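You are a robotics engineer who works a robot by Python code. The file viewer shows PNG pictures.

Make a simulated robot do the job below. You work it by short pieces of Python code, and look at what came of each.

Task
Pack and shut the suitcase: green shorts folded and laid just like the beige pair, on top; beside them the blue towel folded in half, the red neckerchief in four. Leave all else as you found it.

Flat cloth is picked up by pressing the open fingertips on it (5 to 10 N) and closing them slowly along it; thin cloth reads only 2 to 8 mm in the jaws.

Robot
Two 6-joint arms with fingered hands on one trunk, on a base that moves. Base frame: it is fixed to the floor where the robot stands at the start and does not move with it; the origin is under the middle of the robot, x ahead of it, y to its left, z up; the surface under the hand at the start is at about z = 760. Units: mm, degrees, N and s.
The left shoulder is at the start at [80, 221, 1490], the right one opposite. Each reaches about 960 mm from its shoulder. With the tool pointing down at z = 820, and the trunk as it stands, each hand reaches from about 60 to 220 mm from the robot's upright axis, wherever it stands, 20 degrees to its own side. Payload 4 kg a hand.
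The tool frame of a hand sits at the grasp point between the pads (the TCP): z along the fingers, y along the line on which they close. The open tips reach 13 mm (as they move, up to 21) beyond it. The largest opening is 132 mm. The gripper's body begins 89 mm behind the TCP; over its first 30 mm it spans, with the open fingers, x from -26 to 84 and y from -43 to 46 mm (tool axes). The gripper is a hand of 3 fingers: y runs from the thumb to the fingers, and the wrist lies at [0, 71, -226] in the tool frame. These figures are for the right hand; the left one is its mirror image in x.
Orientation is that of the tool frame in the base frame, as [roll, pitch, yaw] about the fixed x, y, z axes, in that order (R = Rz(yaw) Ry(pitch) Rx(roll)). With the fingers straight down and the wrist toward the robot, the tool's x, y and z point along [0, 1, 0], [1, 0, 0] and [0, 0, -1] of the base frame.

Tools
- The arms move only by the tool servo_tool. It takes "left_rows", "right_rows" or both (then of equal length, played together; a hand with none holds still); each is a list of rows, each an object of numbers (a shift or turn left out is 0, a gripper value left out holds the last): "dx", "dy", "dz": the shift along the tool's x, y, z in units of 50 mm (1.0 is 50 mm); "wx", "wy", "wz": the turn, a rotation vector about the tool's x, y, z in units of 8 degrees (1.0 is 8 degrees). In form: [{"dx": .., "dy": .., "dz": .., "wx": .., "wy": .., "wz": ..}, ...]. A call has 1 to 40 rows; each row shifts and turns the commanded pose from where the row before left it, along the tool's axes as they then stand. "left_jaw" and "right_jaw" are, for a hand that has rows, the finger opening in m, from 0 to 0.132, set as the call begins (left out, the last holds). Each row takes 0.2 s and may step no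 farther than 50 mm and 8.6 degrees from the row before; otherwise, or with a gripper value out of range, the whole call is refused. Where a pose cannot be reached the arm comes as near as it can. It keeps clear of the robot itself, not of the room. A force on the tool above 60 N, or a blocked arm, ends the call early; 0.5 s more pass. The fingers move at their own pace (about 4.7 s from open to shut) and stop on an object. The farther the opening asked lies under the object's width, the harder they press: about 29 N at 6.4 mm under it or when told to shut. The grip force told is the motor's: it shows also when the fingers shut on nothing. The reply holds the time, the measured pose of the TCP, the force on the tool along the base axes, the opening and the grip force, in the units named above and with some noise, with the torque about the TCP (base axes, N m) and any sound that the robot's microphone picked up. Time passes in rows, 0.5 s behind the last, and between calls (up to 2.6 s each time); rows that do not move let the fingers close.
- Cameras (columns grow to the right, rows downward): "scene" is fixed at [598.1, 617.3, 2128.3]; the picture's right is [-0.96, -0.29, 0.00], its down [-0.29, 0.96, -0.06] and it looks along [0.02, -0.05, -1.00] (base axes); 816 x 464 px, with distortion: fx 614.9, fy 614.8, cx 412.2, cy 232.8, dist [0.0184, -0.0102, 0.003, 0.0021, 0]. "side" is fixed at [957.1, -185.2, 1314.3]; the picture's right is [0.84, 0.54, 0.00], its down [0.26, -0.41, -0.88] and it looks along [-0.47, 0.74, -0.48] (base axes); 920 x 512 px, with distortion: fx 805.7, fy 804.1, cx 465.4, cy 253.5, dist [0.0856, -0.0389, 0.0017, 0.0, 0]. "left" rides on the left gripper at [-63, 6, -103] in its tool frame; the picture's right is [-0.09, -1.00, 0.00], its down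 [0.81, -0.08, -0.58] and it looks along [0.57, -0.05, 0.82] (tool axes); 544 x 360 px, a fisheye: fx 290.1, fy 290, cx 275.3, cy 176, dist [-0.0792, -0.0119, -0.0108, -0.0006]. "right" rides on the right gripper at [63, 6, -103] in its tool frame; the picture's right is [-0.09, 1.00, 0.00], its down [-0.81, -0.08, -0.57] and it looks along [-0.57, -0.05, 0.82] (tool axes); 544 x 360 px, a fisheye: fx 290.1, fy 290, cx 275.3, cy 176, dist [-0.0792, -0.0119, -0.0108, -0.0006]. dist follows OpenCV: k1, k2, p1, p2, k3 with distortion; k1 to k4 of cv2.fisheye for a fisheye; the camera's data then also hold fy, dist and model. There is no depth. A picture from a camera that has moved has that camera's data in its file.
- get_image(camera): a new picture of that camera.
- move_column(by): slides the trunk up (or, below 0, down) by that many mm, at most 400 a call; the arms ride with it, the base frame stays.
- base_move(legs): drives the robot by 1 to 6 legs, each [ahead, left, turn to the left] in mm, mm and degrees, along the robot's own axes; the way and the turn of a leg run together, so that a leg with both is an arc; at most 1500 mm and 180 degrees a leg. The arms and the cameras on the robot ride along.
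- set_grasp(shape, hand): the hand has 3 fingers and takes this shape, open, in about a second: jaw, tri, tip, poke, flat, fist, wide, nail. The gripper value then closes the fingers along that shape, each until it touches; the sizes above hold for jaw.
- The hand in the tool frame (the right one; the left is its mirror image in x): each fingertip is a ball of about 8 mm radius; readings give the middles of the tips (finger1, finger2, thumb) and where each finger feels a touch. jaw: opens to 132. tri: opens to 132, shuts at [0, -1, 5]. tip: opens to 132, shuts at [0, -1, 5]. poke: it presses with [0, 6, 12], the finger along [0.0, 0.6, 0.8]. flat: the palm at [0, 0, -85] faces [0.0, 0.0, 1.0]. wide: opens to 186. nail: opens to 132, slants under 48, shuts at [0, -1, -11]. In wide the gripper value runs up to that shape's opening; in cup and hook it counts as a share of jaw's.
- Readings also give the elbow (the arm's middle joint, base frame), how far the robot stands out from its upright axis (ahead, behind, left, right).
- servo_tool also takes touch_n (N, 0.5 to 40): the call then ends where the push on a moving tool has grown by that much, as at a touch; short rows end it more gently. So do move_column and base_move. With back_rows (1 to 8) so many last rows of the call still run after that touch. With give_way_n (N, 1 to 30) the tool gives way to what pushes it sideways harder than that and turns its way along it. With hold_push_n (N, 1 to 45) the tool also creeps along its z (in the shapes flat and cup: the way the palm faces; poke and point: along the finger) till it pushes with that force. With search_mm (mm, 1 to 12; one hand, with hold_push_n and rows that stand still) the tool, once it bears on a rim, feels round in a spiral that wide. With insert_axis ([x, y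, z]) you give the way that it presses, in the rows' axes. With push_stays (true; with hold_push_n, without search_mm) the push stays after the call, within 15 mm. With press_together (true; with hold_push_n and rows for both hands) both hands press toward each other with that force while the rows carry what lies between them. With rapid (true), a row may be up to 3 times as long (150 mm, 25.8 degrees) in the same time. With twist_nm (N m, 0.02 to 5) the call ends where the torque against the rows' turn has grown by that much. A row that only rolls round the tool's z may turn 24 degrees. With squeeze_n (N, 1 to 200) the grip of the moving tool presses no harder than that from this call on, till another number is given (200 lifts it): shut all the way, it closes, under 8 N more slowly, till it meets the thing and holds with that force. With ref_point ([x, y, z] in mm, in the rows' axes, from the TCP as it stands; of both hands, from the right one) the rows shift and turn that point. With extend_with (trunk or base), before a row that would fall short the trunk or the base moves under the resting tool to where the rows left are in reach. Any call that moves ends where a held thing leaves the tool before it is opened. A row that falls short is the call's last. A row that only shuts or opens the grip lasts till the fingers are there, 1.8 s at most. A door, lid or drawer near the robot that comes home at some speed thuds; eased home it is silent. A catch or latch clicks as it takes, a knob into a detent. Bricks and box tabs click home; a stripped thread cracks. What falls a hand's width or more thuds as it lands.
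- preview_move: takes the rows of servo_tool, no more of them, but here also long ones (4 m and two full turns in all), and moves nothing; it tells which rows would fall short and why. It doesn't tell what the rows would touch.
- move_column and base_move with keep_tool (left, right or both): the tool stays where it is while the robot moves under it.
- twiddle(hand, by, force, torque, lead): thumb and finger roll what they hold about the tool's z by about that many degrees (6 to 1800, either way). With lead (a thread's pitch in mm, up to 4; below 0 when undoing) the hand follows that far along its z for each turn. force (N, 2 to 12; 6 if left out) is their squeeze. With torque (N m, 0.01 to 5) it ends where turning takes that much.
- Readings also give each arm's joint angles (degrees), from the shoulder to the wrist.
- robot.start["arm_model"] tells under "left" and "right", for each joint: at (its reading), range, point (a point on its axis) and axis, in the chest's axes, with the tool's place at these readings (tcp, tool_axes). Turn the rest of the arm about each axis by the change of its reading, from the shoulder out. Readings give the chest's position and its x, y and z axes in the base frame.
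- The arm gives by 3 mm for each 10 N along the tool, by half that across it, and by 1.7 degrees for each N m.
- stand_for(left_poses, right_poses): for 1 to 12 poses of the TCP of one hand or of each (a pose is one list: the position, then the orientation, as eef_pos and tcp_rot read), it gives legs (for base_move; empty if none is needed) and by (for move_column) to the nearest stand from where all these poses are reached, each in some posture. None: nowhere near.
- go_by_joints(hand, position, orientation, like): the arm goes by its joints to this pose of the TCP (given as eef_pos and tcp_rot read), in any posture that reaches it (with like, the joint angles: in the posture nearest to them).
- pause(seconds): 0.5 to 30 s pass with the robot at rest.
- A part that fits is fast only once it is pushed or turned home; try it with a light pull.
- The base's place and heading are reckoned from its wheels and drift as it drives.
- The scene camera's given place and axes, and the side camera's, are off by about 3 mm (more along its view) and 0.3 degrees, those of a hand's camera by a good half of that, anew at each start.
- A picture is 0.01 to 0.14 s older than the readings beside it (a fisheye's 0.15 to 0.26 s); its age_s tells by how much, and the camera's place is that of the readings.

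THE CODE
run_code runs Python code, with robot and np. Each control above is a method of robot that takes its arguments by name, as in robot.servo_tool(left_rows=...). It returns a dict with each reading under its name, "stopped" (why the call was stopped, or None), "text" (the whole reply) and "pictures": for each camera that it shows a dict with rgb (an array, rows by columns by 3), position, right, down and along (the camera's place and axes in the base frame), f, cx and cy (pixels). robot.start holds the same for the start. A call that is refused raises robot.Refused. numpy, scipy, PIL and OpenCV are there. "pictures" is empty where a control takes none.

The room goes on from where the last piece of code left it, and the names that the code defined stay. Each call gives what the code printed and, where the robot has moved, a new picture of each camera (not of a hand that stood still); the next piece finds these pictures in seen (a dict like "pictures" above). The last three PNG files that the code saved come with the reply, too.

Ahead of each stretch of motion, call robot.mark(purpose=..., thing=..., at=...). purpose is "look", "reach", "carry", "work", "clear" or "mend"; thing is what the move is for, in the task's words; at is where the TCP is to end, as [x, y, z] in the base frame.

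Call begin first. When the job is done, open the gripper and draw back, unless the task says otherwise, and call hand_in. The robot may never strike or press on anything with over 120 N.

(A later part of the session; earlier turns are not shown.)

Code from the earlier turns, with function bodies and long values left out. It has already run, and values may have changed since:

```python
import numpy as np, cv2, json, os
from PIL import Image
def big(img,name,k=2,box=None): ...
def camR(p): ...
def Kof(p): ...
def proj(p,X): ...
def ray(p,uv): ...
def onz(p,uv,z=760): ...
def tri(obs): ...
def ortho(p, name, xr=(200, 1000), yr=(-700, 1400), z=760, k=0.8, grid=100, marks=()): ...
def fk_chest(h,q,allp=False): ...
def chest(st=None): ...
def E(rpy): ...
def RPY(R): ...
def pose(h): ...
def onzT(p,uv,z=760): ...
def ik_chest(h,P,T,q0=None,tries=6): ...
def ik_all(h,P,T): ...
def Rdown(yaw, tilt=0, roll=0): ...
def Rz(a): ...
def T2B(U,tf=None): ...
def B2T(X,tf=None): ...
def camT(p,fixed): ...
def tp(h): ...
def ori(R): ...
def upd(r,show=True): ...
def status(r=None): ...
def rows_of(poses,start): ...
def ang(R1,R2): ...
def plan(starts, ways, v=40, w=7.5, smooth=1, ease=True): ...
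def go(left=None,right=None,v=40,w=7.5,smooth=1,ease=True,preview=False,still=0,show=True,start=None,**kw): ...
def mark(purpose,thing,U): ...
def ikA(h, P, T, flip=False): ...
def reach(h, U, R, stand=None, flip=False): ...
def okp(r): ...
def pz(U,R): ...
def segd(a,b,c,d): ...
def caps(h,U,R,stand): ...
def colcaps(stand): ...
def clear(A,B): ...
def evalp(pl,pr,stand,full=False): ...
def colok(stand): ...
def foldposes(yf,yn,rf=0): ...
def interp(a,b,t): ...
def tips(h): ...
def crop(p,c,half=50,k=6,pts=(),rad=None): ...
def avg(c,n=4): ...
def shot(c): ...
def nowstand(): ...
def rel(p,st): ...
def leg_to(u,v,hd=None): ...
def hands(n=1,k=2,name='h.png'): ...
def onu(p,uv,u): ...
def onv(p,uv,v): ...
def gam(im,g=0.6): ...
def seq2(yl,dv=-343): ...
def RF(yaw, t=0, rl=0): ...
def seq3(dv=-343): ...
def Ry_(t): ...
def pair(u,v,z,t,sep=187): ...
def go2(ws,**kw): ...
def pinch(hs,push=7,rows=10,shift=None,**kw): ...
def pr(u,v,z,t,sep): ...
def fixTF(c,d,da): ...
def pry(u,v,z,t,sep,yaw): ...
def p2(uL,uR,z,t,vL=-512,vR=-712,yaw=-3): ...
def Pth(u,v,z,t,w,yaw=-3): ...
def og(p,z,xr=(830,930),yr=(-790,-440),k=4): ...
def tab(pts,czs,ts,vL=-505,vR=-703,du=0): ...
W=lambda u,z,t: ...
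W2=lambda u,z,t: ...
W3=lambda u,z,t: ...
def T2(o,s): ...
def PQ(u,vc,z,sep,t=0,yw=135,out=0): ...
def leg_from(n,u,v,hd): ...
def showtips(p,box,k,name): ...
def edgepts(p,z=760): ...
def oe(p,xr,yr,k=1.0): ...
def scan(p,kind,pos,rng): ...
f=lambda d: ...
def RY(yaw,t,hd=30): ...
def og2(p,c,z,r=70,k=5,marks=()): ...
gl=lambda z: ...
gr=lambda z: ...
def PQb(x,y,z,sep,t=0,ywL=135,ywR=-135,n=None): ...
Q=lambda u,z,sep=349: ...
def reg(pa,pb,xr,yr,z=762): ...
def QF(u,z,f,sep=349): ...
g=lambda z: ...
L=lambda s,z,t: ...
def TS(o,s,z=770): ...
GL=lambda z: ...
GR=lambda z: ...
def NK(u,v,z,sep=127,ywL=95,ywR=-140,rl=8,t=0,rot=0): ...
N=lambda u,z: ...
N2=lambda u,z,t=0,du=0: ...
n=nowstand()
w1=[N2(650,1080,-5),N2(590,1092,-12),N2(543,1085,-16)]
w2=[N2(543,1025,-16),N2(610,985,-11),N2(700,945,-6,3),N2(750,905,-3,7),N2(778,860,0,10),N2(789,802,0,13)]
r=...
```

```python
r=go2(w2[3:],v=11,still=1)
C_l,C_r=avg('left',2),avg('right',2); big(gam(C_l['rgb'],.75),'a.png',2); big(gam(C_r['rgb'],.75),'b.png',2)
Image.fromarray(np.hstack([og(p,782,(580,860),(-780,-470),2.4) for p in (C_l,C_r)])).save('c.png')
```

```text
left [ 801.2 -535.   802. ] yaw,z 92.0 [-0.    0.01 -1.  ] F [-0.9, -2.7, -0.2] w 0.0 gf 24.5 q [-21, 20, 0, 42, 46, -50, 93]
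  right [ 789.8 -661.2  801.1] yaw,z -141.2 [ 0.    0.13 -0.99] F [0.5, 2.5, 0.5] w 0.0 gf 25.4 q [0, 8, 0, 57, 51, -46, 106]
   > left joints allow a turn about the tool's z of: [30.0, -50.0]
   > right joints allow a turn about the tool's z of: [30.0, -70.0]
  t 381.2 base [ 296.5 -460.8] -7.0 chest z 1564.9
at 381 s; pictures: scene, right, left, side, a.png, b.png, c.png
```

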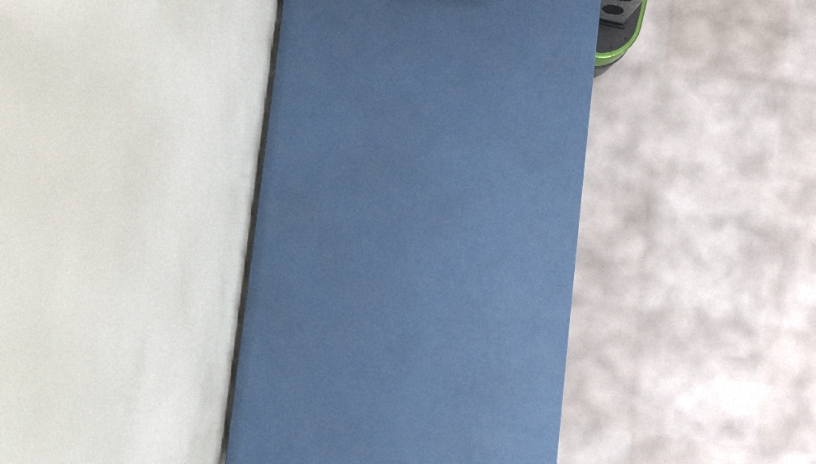

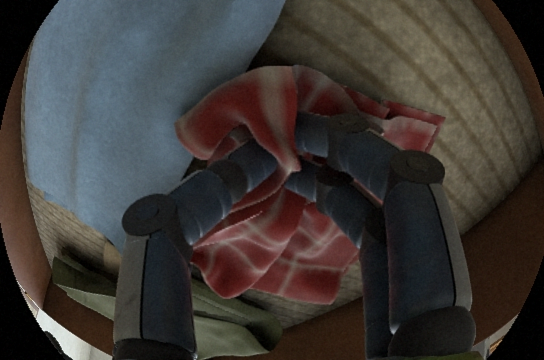

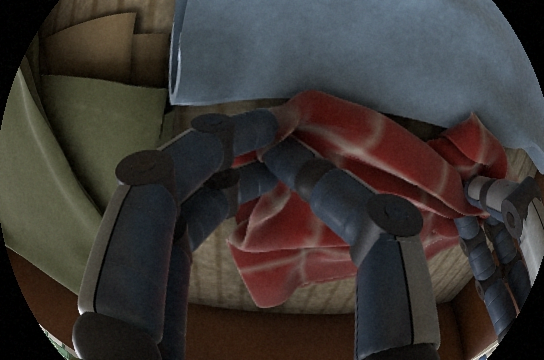

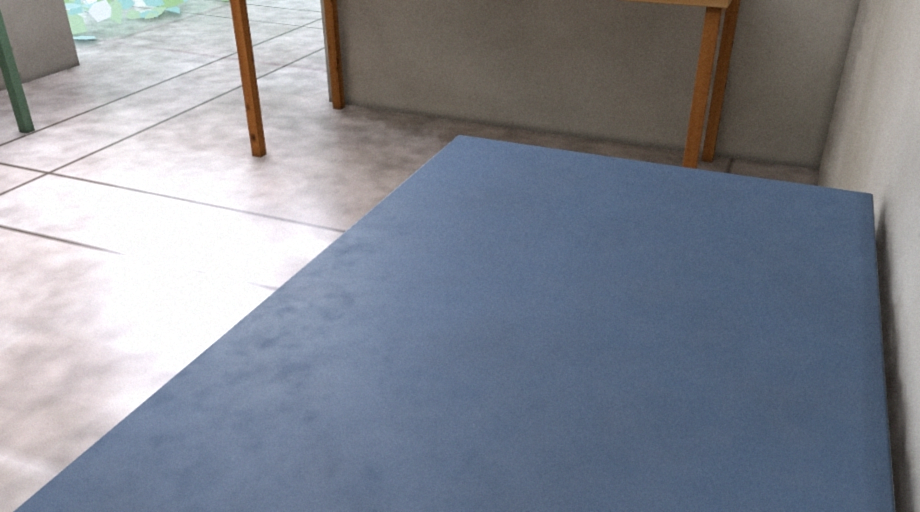

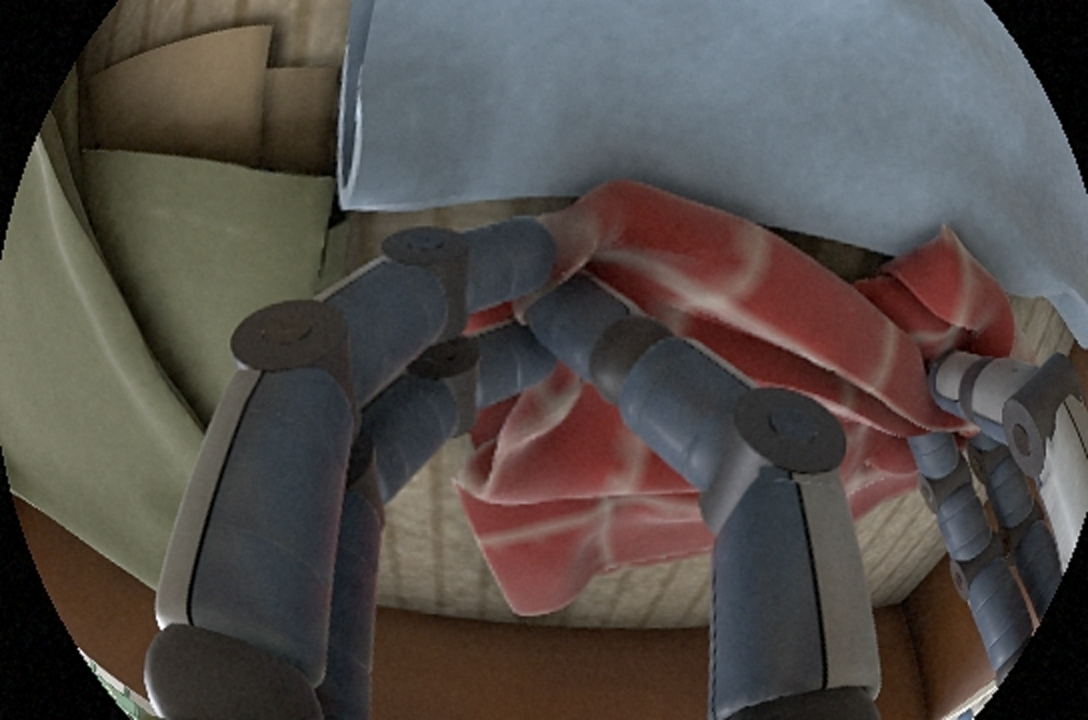

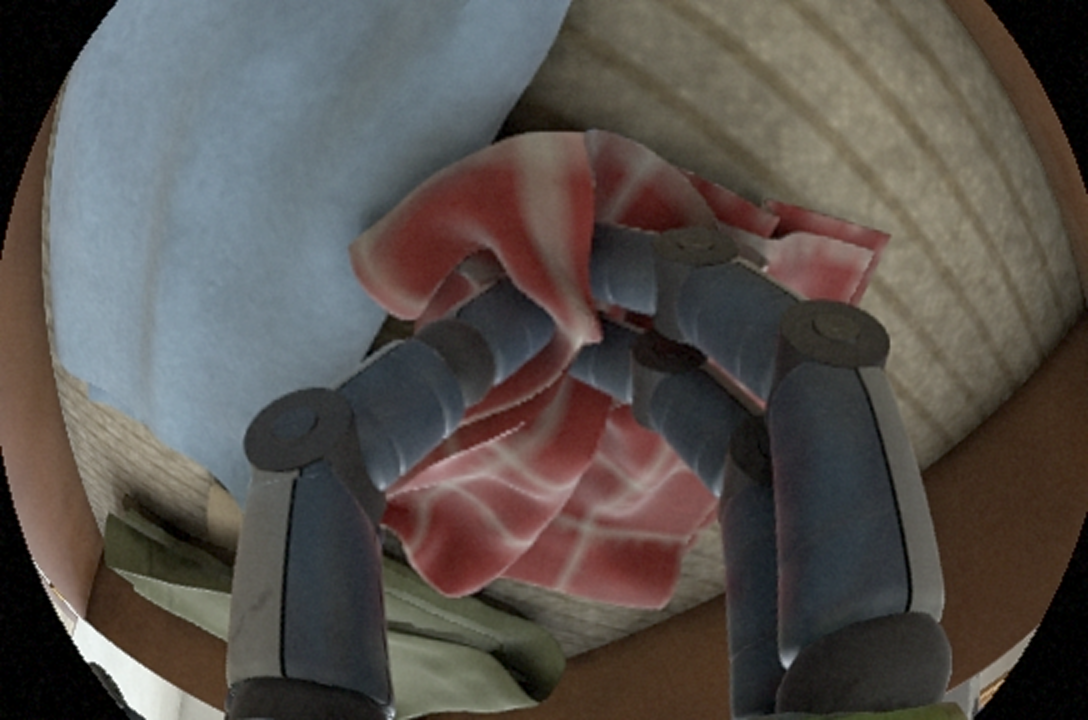

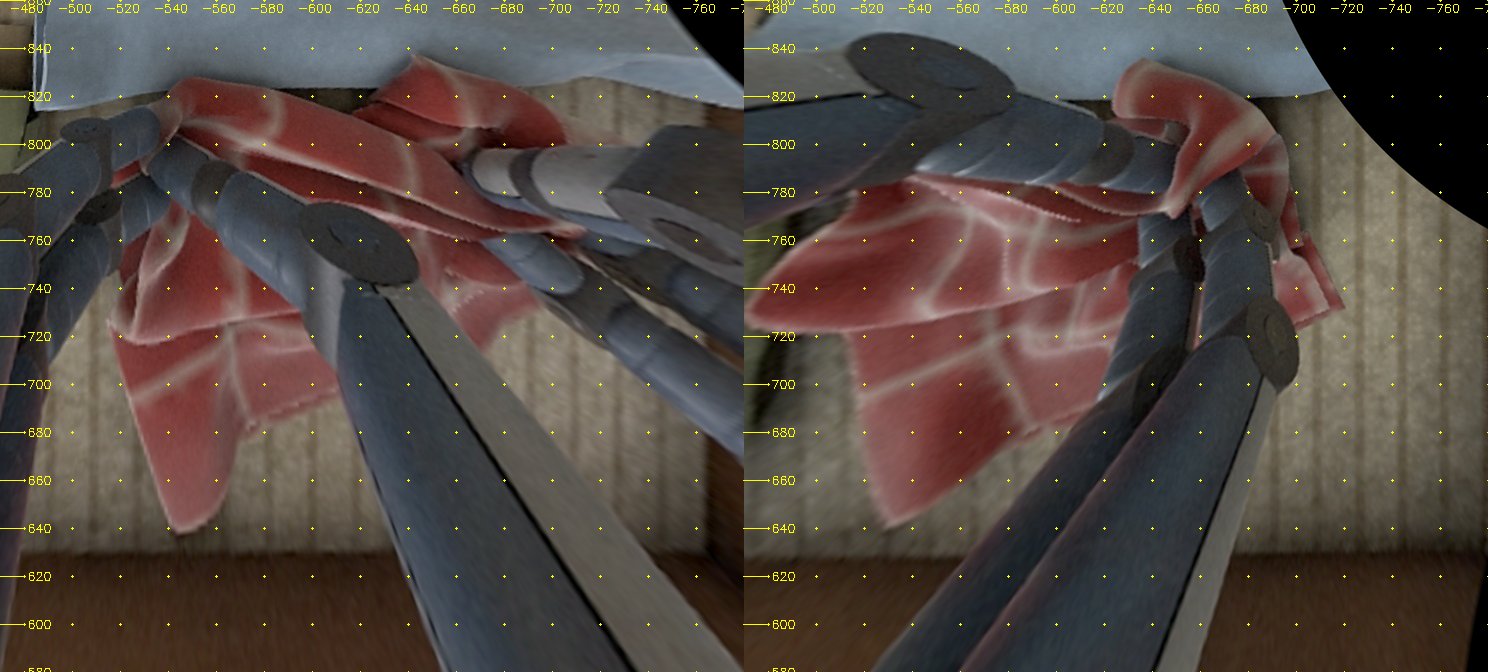

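```python
def N3(uL,zL,uR,zR,vc=-600,sep=125.5):
    dv=np.sqrt(sep**2-(uL-uR)**2-(zL-zR)**2)
    return ((uL,vc+dv/2,zL),RF(92)),((uR,vc-dv/2,zR),RF(-141,0,8))
mark('mend','red neckerchief',(804,-540,800))
w1=[N3(775,885,762,870),N3(715,975,712,942),N3(668,1018,668,980)]
w2=[N3(622,1002,623,964),N3(605,990,607,952)]
w3=[N3(605,973,607,935),N3(617,957,616,920),N3(662,917,652,887),N3(728,859,705,842),N3(780,819,748,811),N3(804,800,768,797)]
r=go2(w1+w2+w3,preview=True)
if okp(r):
    r=go2(w1,v=20,still=3,show=False)
    C_l,C_r=shot('left'),shot('right'); big(gam(C_l['rgb'],.75),'a.png',2); big(gam(C_r['rgb'],.75),'b.png',2); status()
```

```text
17 rows: every row is in reach
left fingertips at the last pose, as now bent (base frame): [[912.0, -337.0, 794.0], [889.0, -345.0, 794.0], [903.0, -350.0, 795.0]]
right fingertips at the last pose, as now bent (base frame): [[895.0, -485.0, 791.0], [879.0, -467.0, 791.0], [897.0, -464.0, 794.0]]
  left [ 667.1 -539.1 1017.1] yaw,z 92.1 [ 0.01 -0.   -1.  ] F [-0.4, 0.8, -1.1] w 0.0 gf 24.9 q [-33, -6, 0, 112, 29, -78, 133]
  right [ 668.2 -661.2  980.3] yaw,z -141.2 [-0.    0.14 -0.99] F [0.7, -0.2, -0.3] w 0.0 gf 25.2 q [3, -18, 0, 115, 38, -71, 129]
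  t 384.7 base [ 296.5 -460.8] -7.0 chest z 1564.9
at 385 s; pictures: scene, right, left, side, a.png, b.png
```

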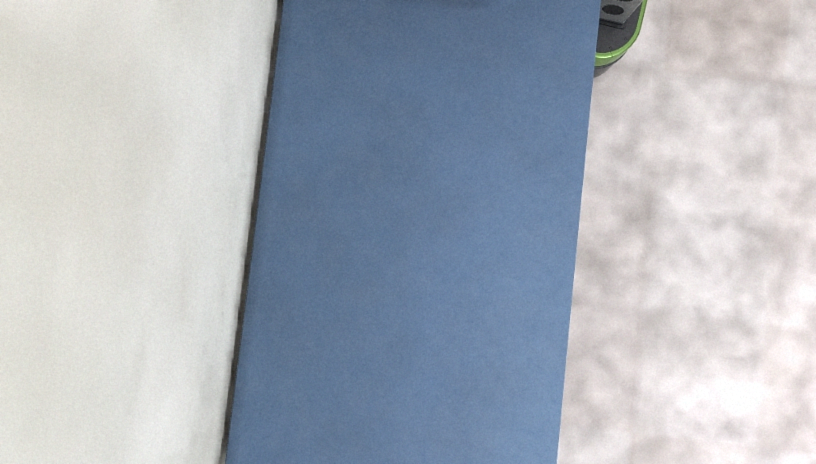

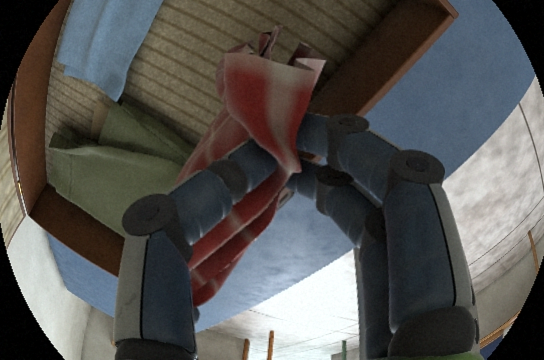

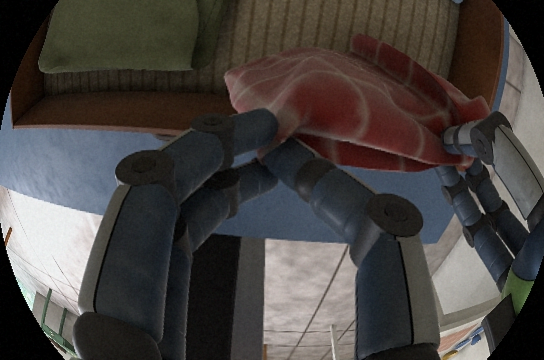

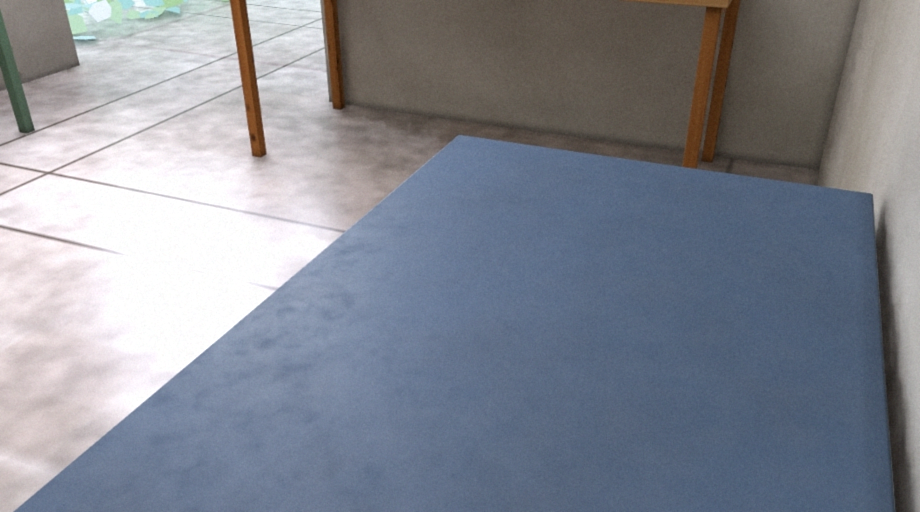

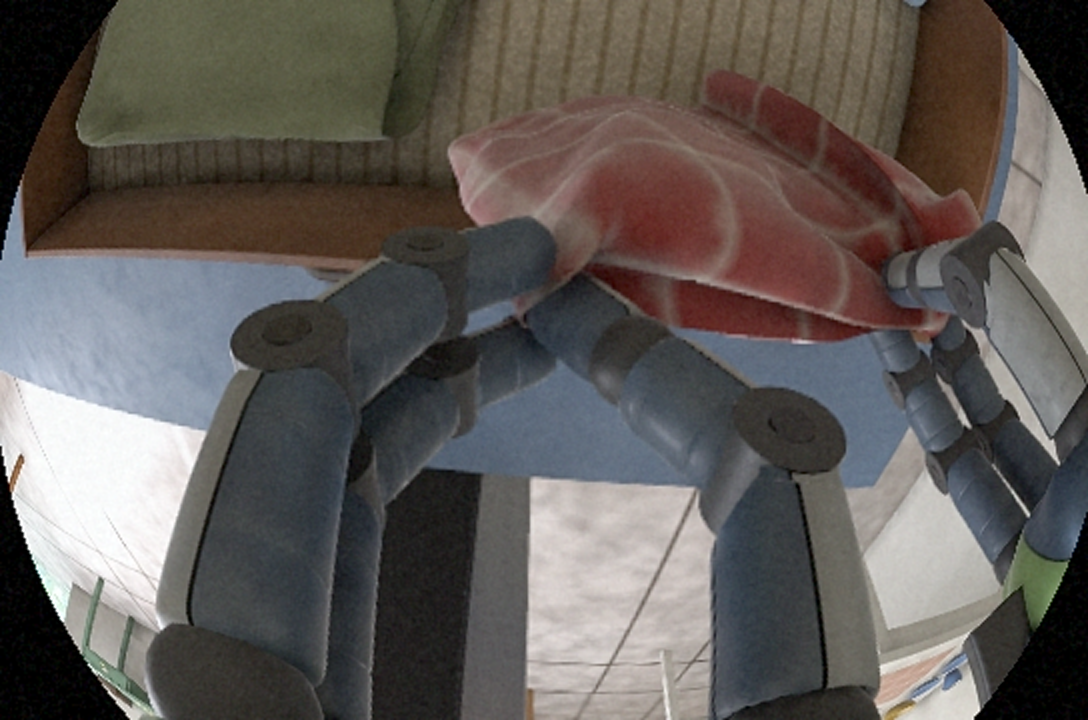

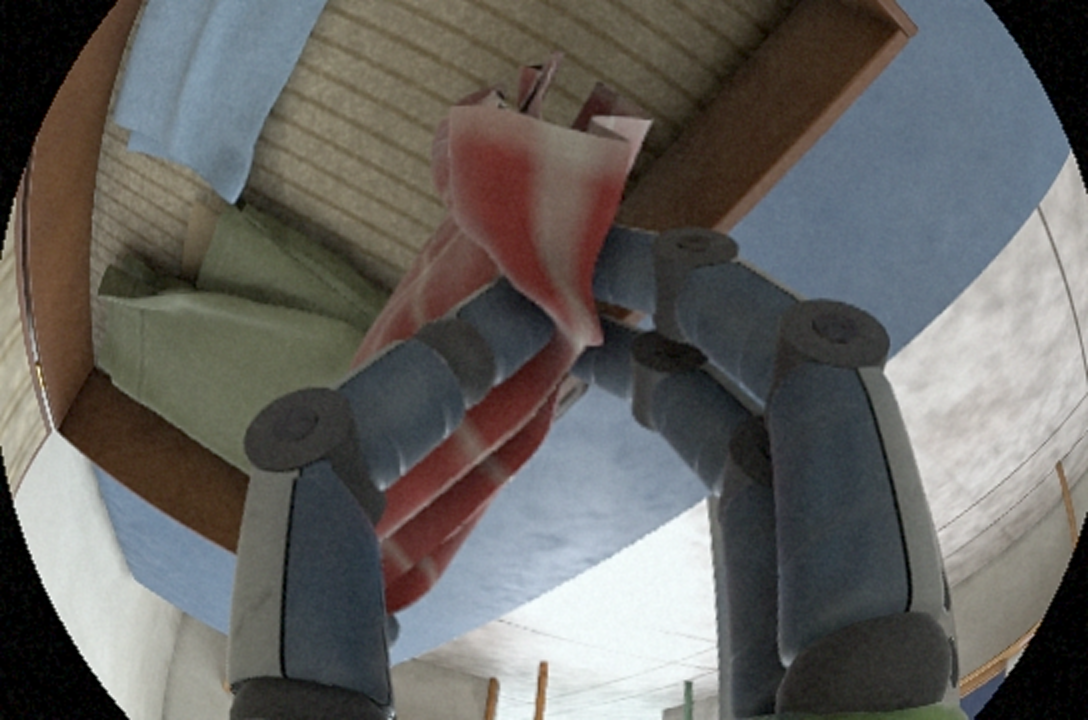

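```python
w2=[N3(645,1000,646,994),N3(622,985,623,979)]
w3=[N3(621,962,622,956),N3(632,940,632,934),N3(672,900,668,895),N3(730,851,722,847),N3(778,817,766,813),N3(803,800,788,798)]
r=go2(w2+w3,preview=True)
if okp(r):
    r=go2(w2,v=9,still=3,show=False)
    r=go2(w3[:4],v=11,still=0,show=False)
    C_l,C_r=shot('left'),shot('right'); big(gam(C_l['rgb'],.75),'a.png',2); big(gam(C_r['rgb'],.75),'b.png',2); status()
```

```text
10 rows: every row is in reach
left fingertips at the last pose, as now bent (base frame): [[910.0, -336.0, 794.0], [888.0, -345.0, 795.0], [901.0, -350.0, 795.0]]
right fingertips at the last pose, as now bent (base frame): [[915.0, -482.0, 792.0], [898.0, -465.0, 792.0], [917.0, -462.0, 795.0]]
  left [ 729.8 -538.2  851.2] yaw,z 92.1 [-0.01 -0.   -1.  ] F [-1.1, 0.1, -0.2] w 0.0 gf 24.5 q [-27, 4, 0, 73, 39, -57, 110]
  right [ 722.7 -663.   847.5] yaw,z -141.7 [ 0.    0.14 -0.99] F [0.3, 0.3, -0.3] w 0.0 gf 24.6 q [2, -6, 0, 82, 46, -54, 114]
  t 392.5 base [ 296.5 -460.8] -7.0 chest z 1564.9
at 393 s; pictures: scene, right, left, side, a.png, b.png
```

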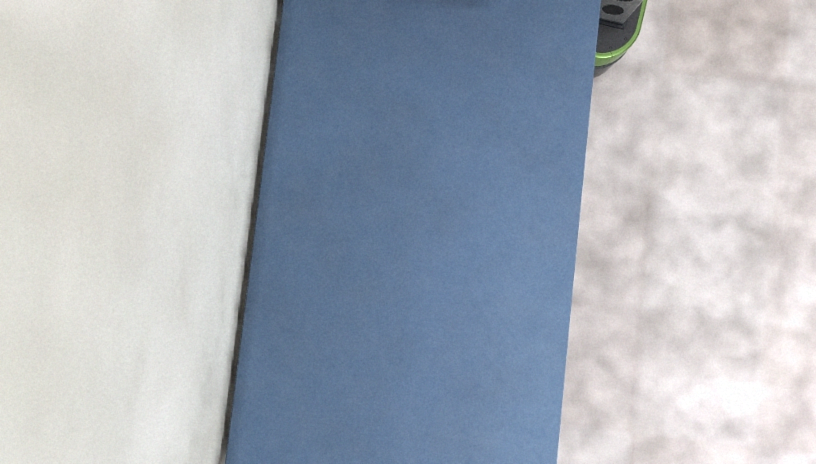

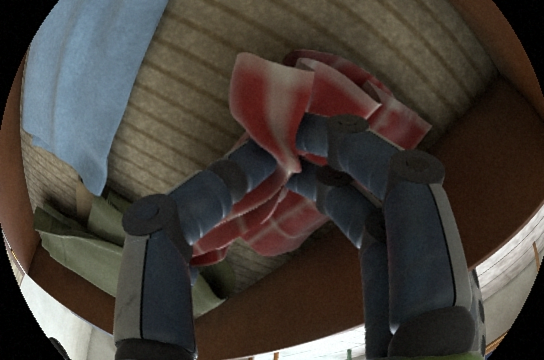

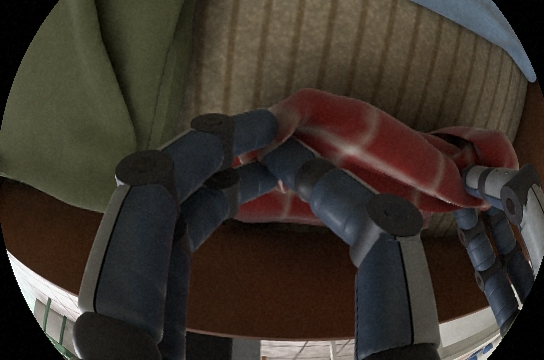

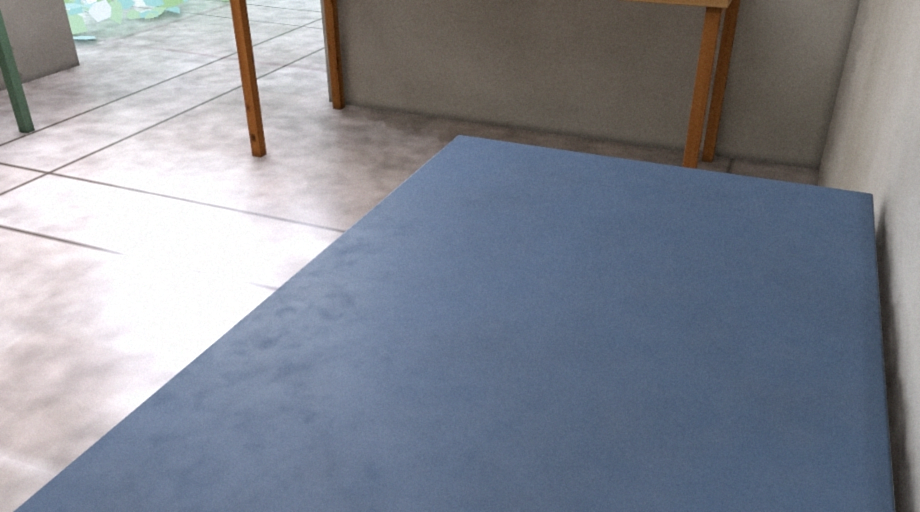

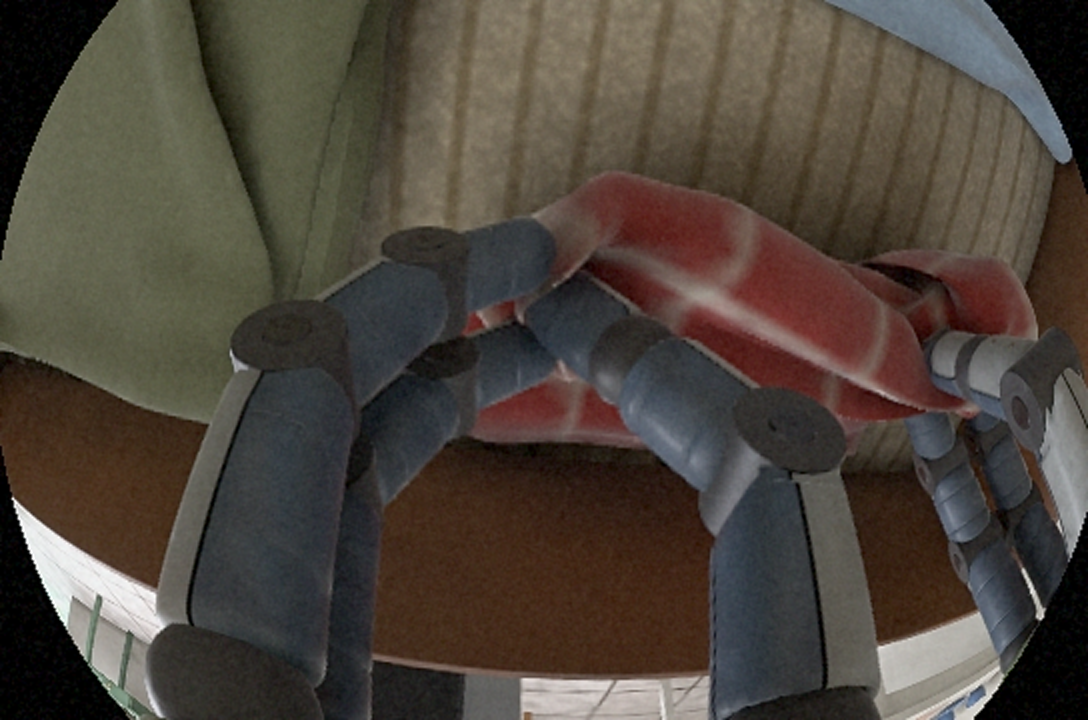

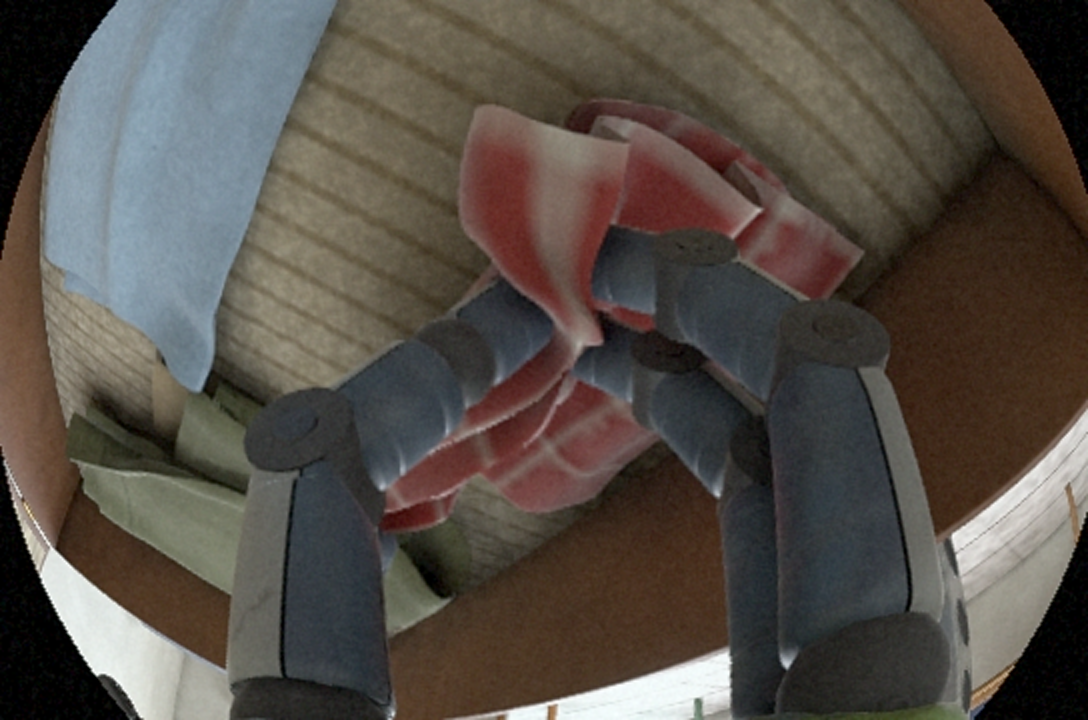

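```python
r=go2([N3(780,826,770,822),N3(806,802,793,800)],v=9,still=1)
C_l,C_r=avg('left',2),avg('right',2); big(gam(C_l['rgb'],.75),'a.png',2); big(gam(C_r['rgb'],.75),'b.png',2)
Image.fromarray(np.hstack([og(p,780,(580,860),(-780,-470),2.4) for p in (C_l,C_r)])).save('c.png')
```

```text
left [ 805.4 -537.9  801.3] yaw,z 91.6 [ 0. -0. -1.] F [-1.0, -0.6, -0.4] w 0.0 gf 24.9 q [-21, 21, 0, 40, 48, -49, 91]
  right [ 793.1 -661.8  800.1] yaw,z -141.3 [ 0.    0.14 -0.99] F [0.1, 0.2, 0.3] w 0.0 gf 24.8 q [0, 9, 0, 56, 52, -46, 105]
   > left joints allow a turn about the tool's z of: [20.0, -40.0]
   > right joints allow a turn about the tool's z of: [30.0, -60.0]
  t 398.4 base [ 296.5 -460.8] -7.0 chest z 1564.9
at 398 s; pictures: scene, right, left, side, a.png, b.png, c.png
```

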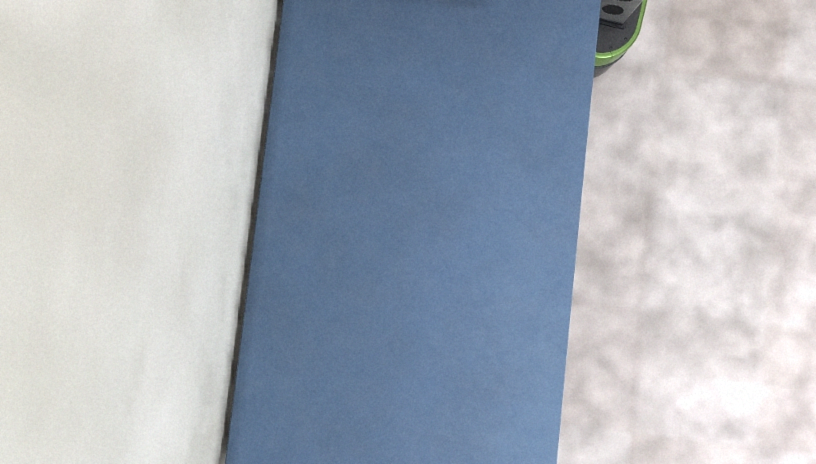

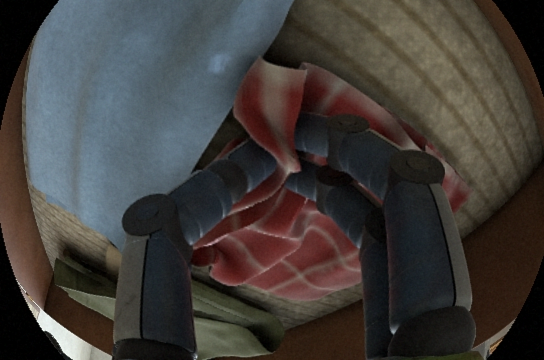

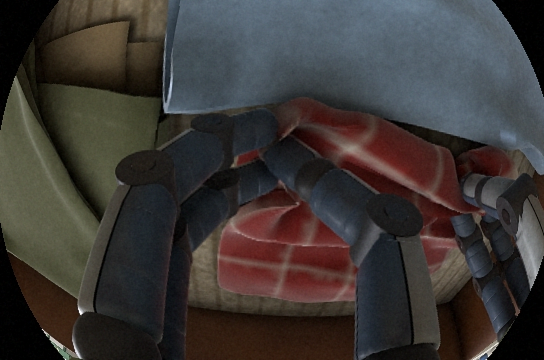

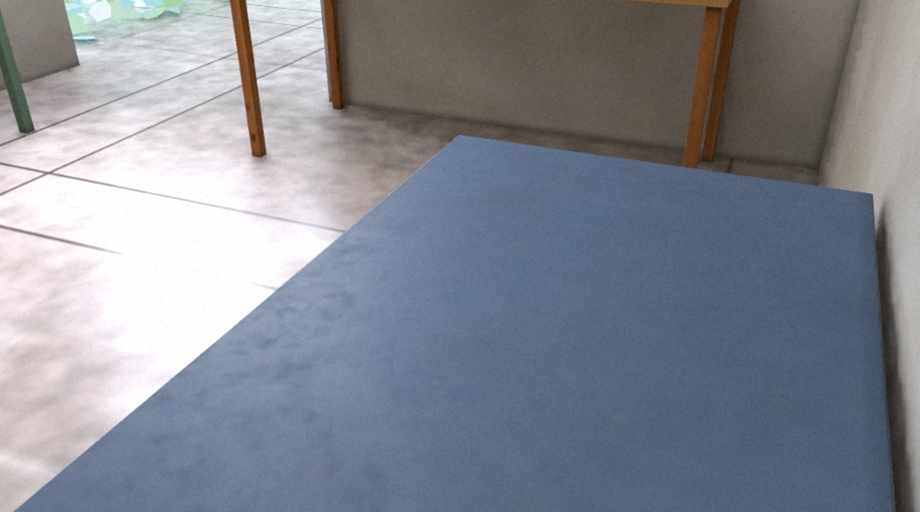

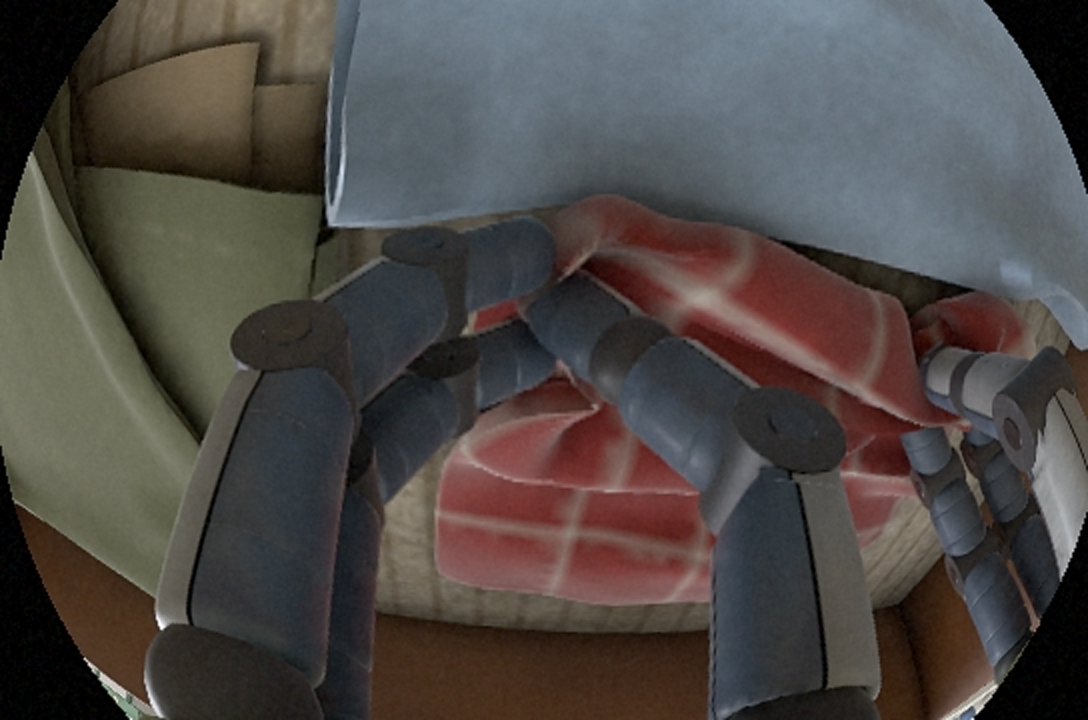

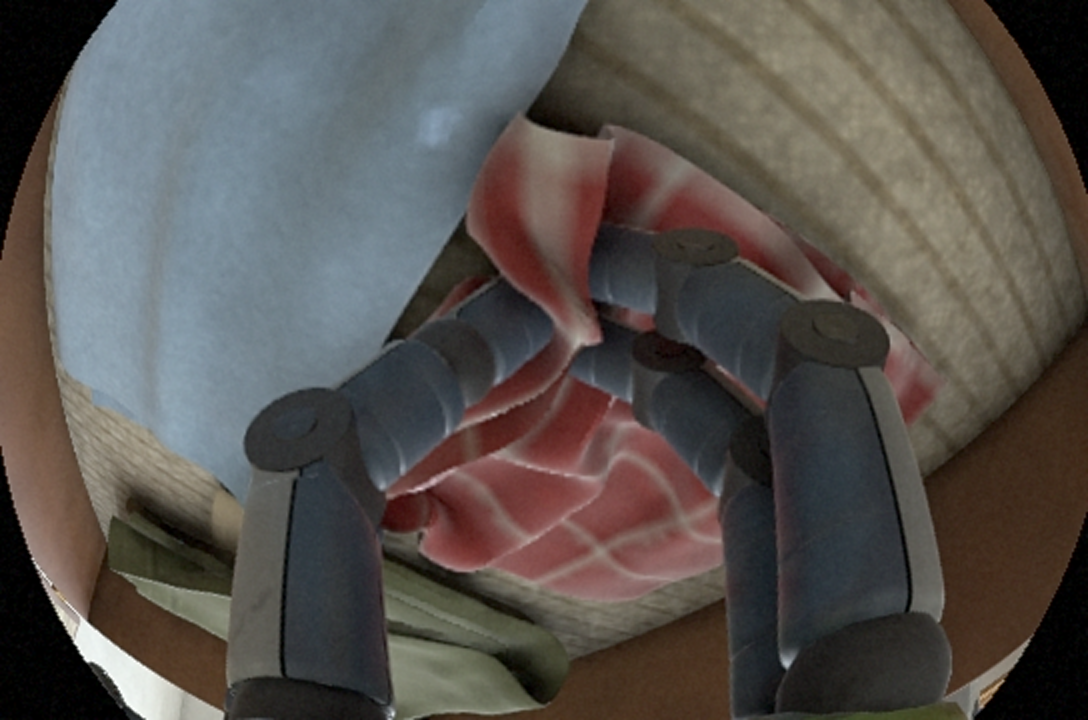

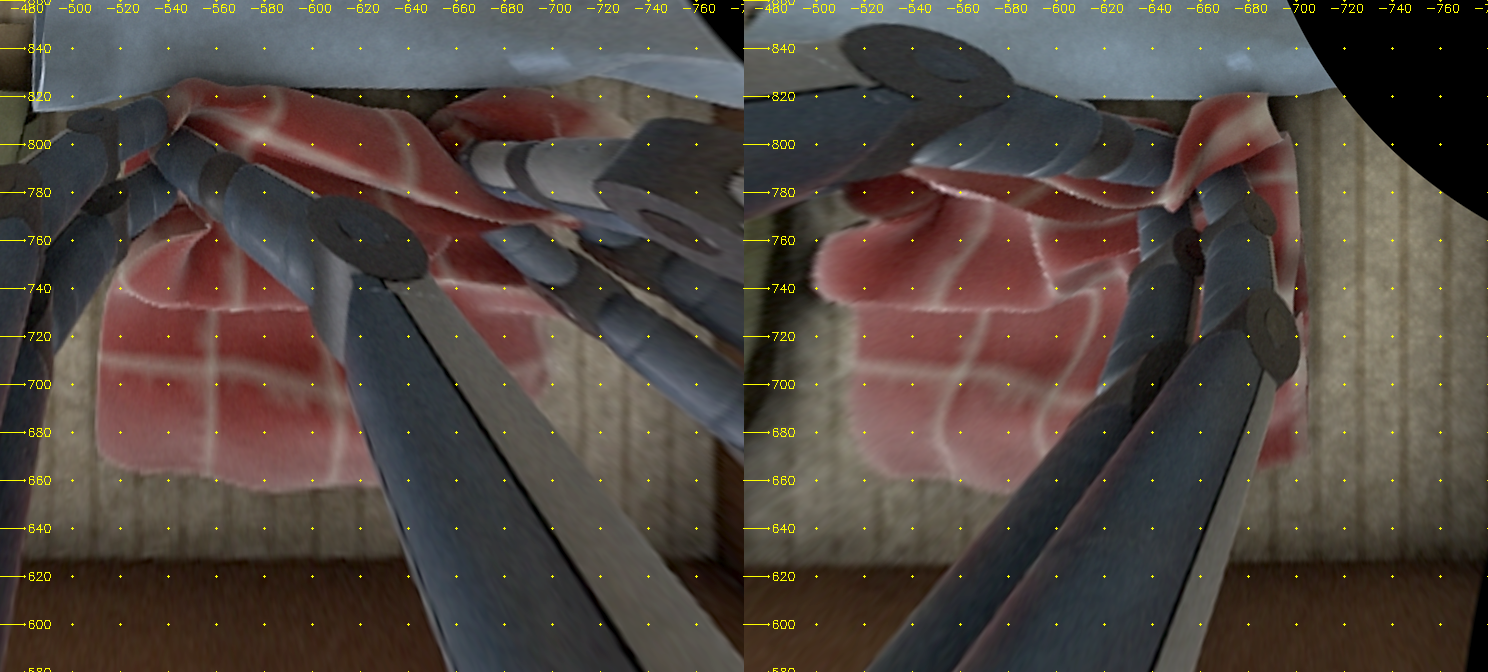

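```python
mark('clear','red neckerchief',(790,-480,930))
PL,RL=tp('left'); PR,RR=tp('right')
r=go(left=[(PL+[-3,3,0],RL)],right=[(PR+[0,-2,0],RR)],left_jaw=0.034,right_jaw=0.036,still=6,show=False)
r=go(left=[(PL+[-3,3,45],RL),((790,-500,925),RF(100))],right=[(PR+[0,-2,45],RR),((770,-665,915),RF(-115,0,4))],v=22,still=1,left_jaw=0.06,right_jaw=0.06)
C_l,C_r=avg('left',3),avg('right',3); big(gam(C_l['rgb'],.75),'a.png',2); big(gam(C_r['rgb'],.75),'b.png',2)
Image.fromarray(np.hstack([og(p,782,(580,860),(-780,-470),2.4) for p in (C_l,C_r)])).save('c.png')
```

```text
left [ 789.9 -500.   925.2] yaw,z 100.3 [ 0. -0. -1.] F [0.4, -0.1, -0.7] w 59.5 gf 0.1 q [-19, 5, 0, 84, 34, -67, 118]
  right [ 770.6 -664.2  915.2] yaw,z -115.0 [-0.    0.06 -1.  ] F [0.1, 0.1, -0.2] w 59.8 gf 0.2 q [0, 2, 0, 85, 42, -77, 102]
   > left joints allow a turn about the tool's z of: [90.0, -40.0]
   > right joints allow a turn about the tool's z of: [50.0, -70.0]
  t 401.9 base [ 296.5 -460.8] -7.0 chest z 1564.9
at 402 s; pictures: scene, right, left, side, a.png, b.png, c.png
```

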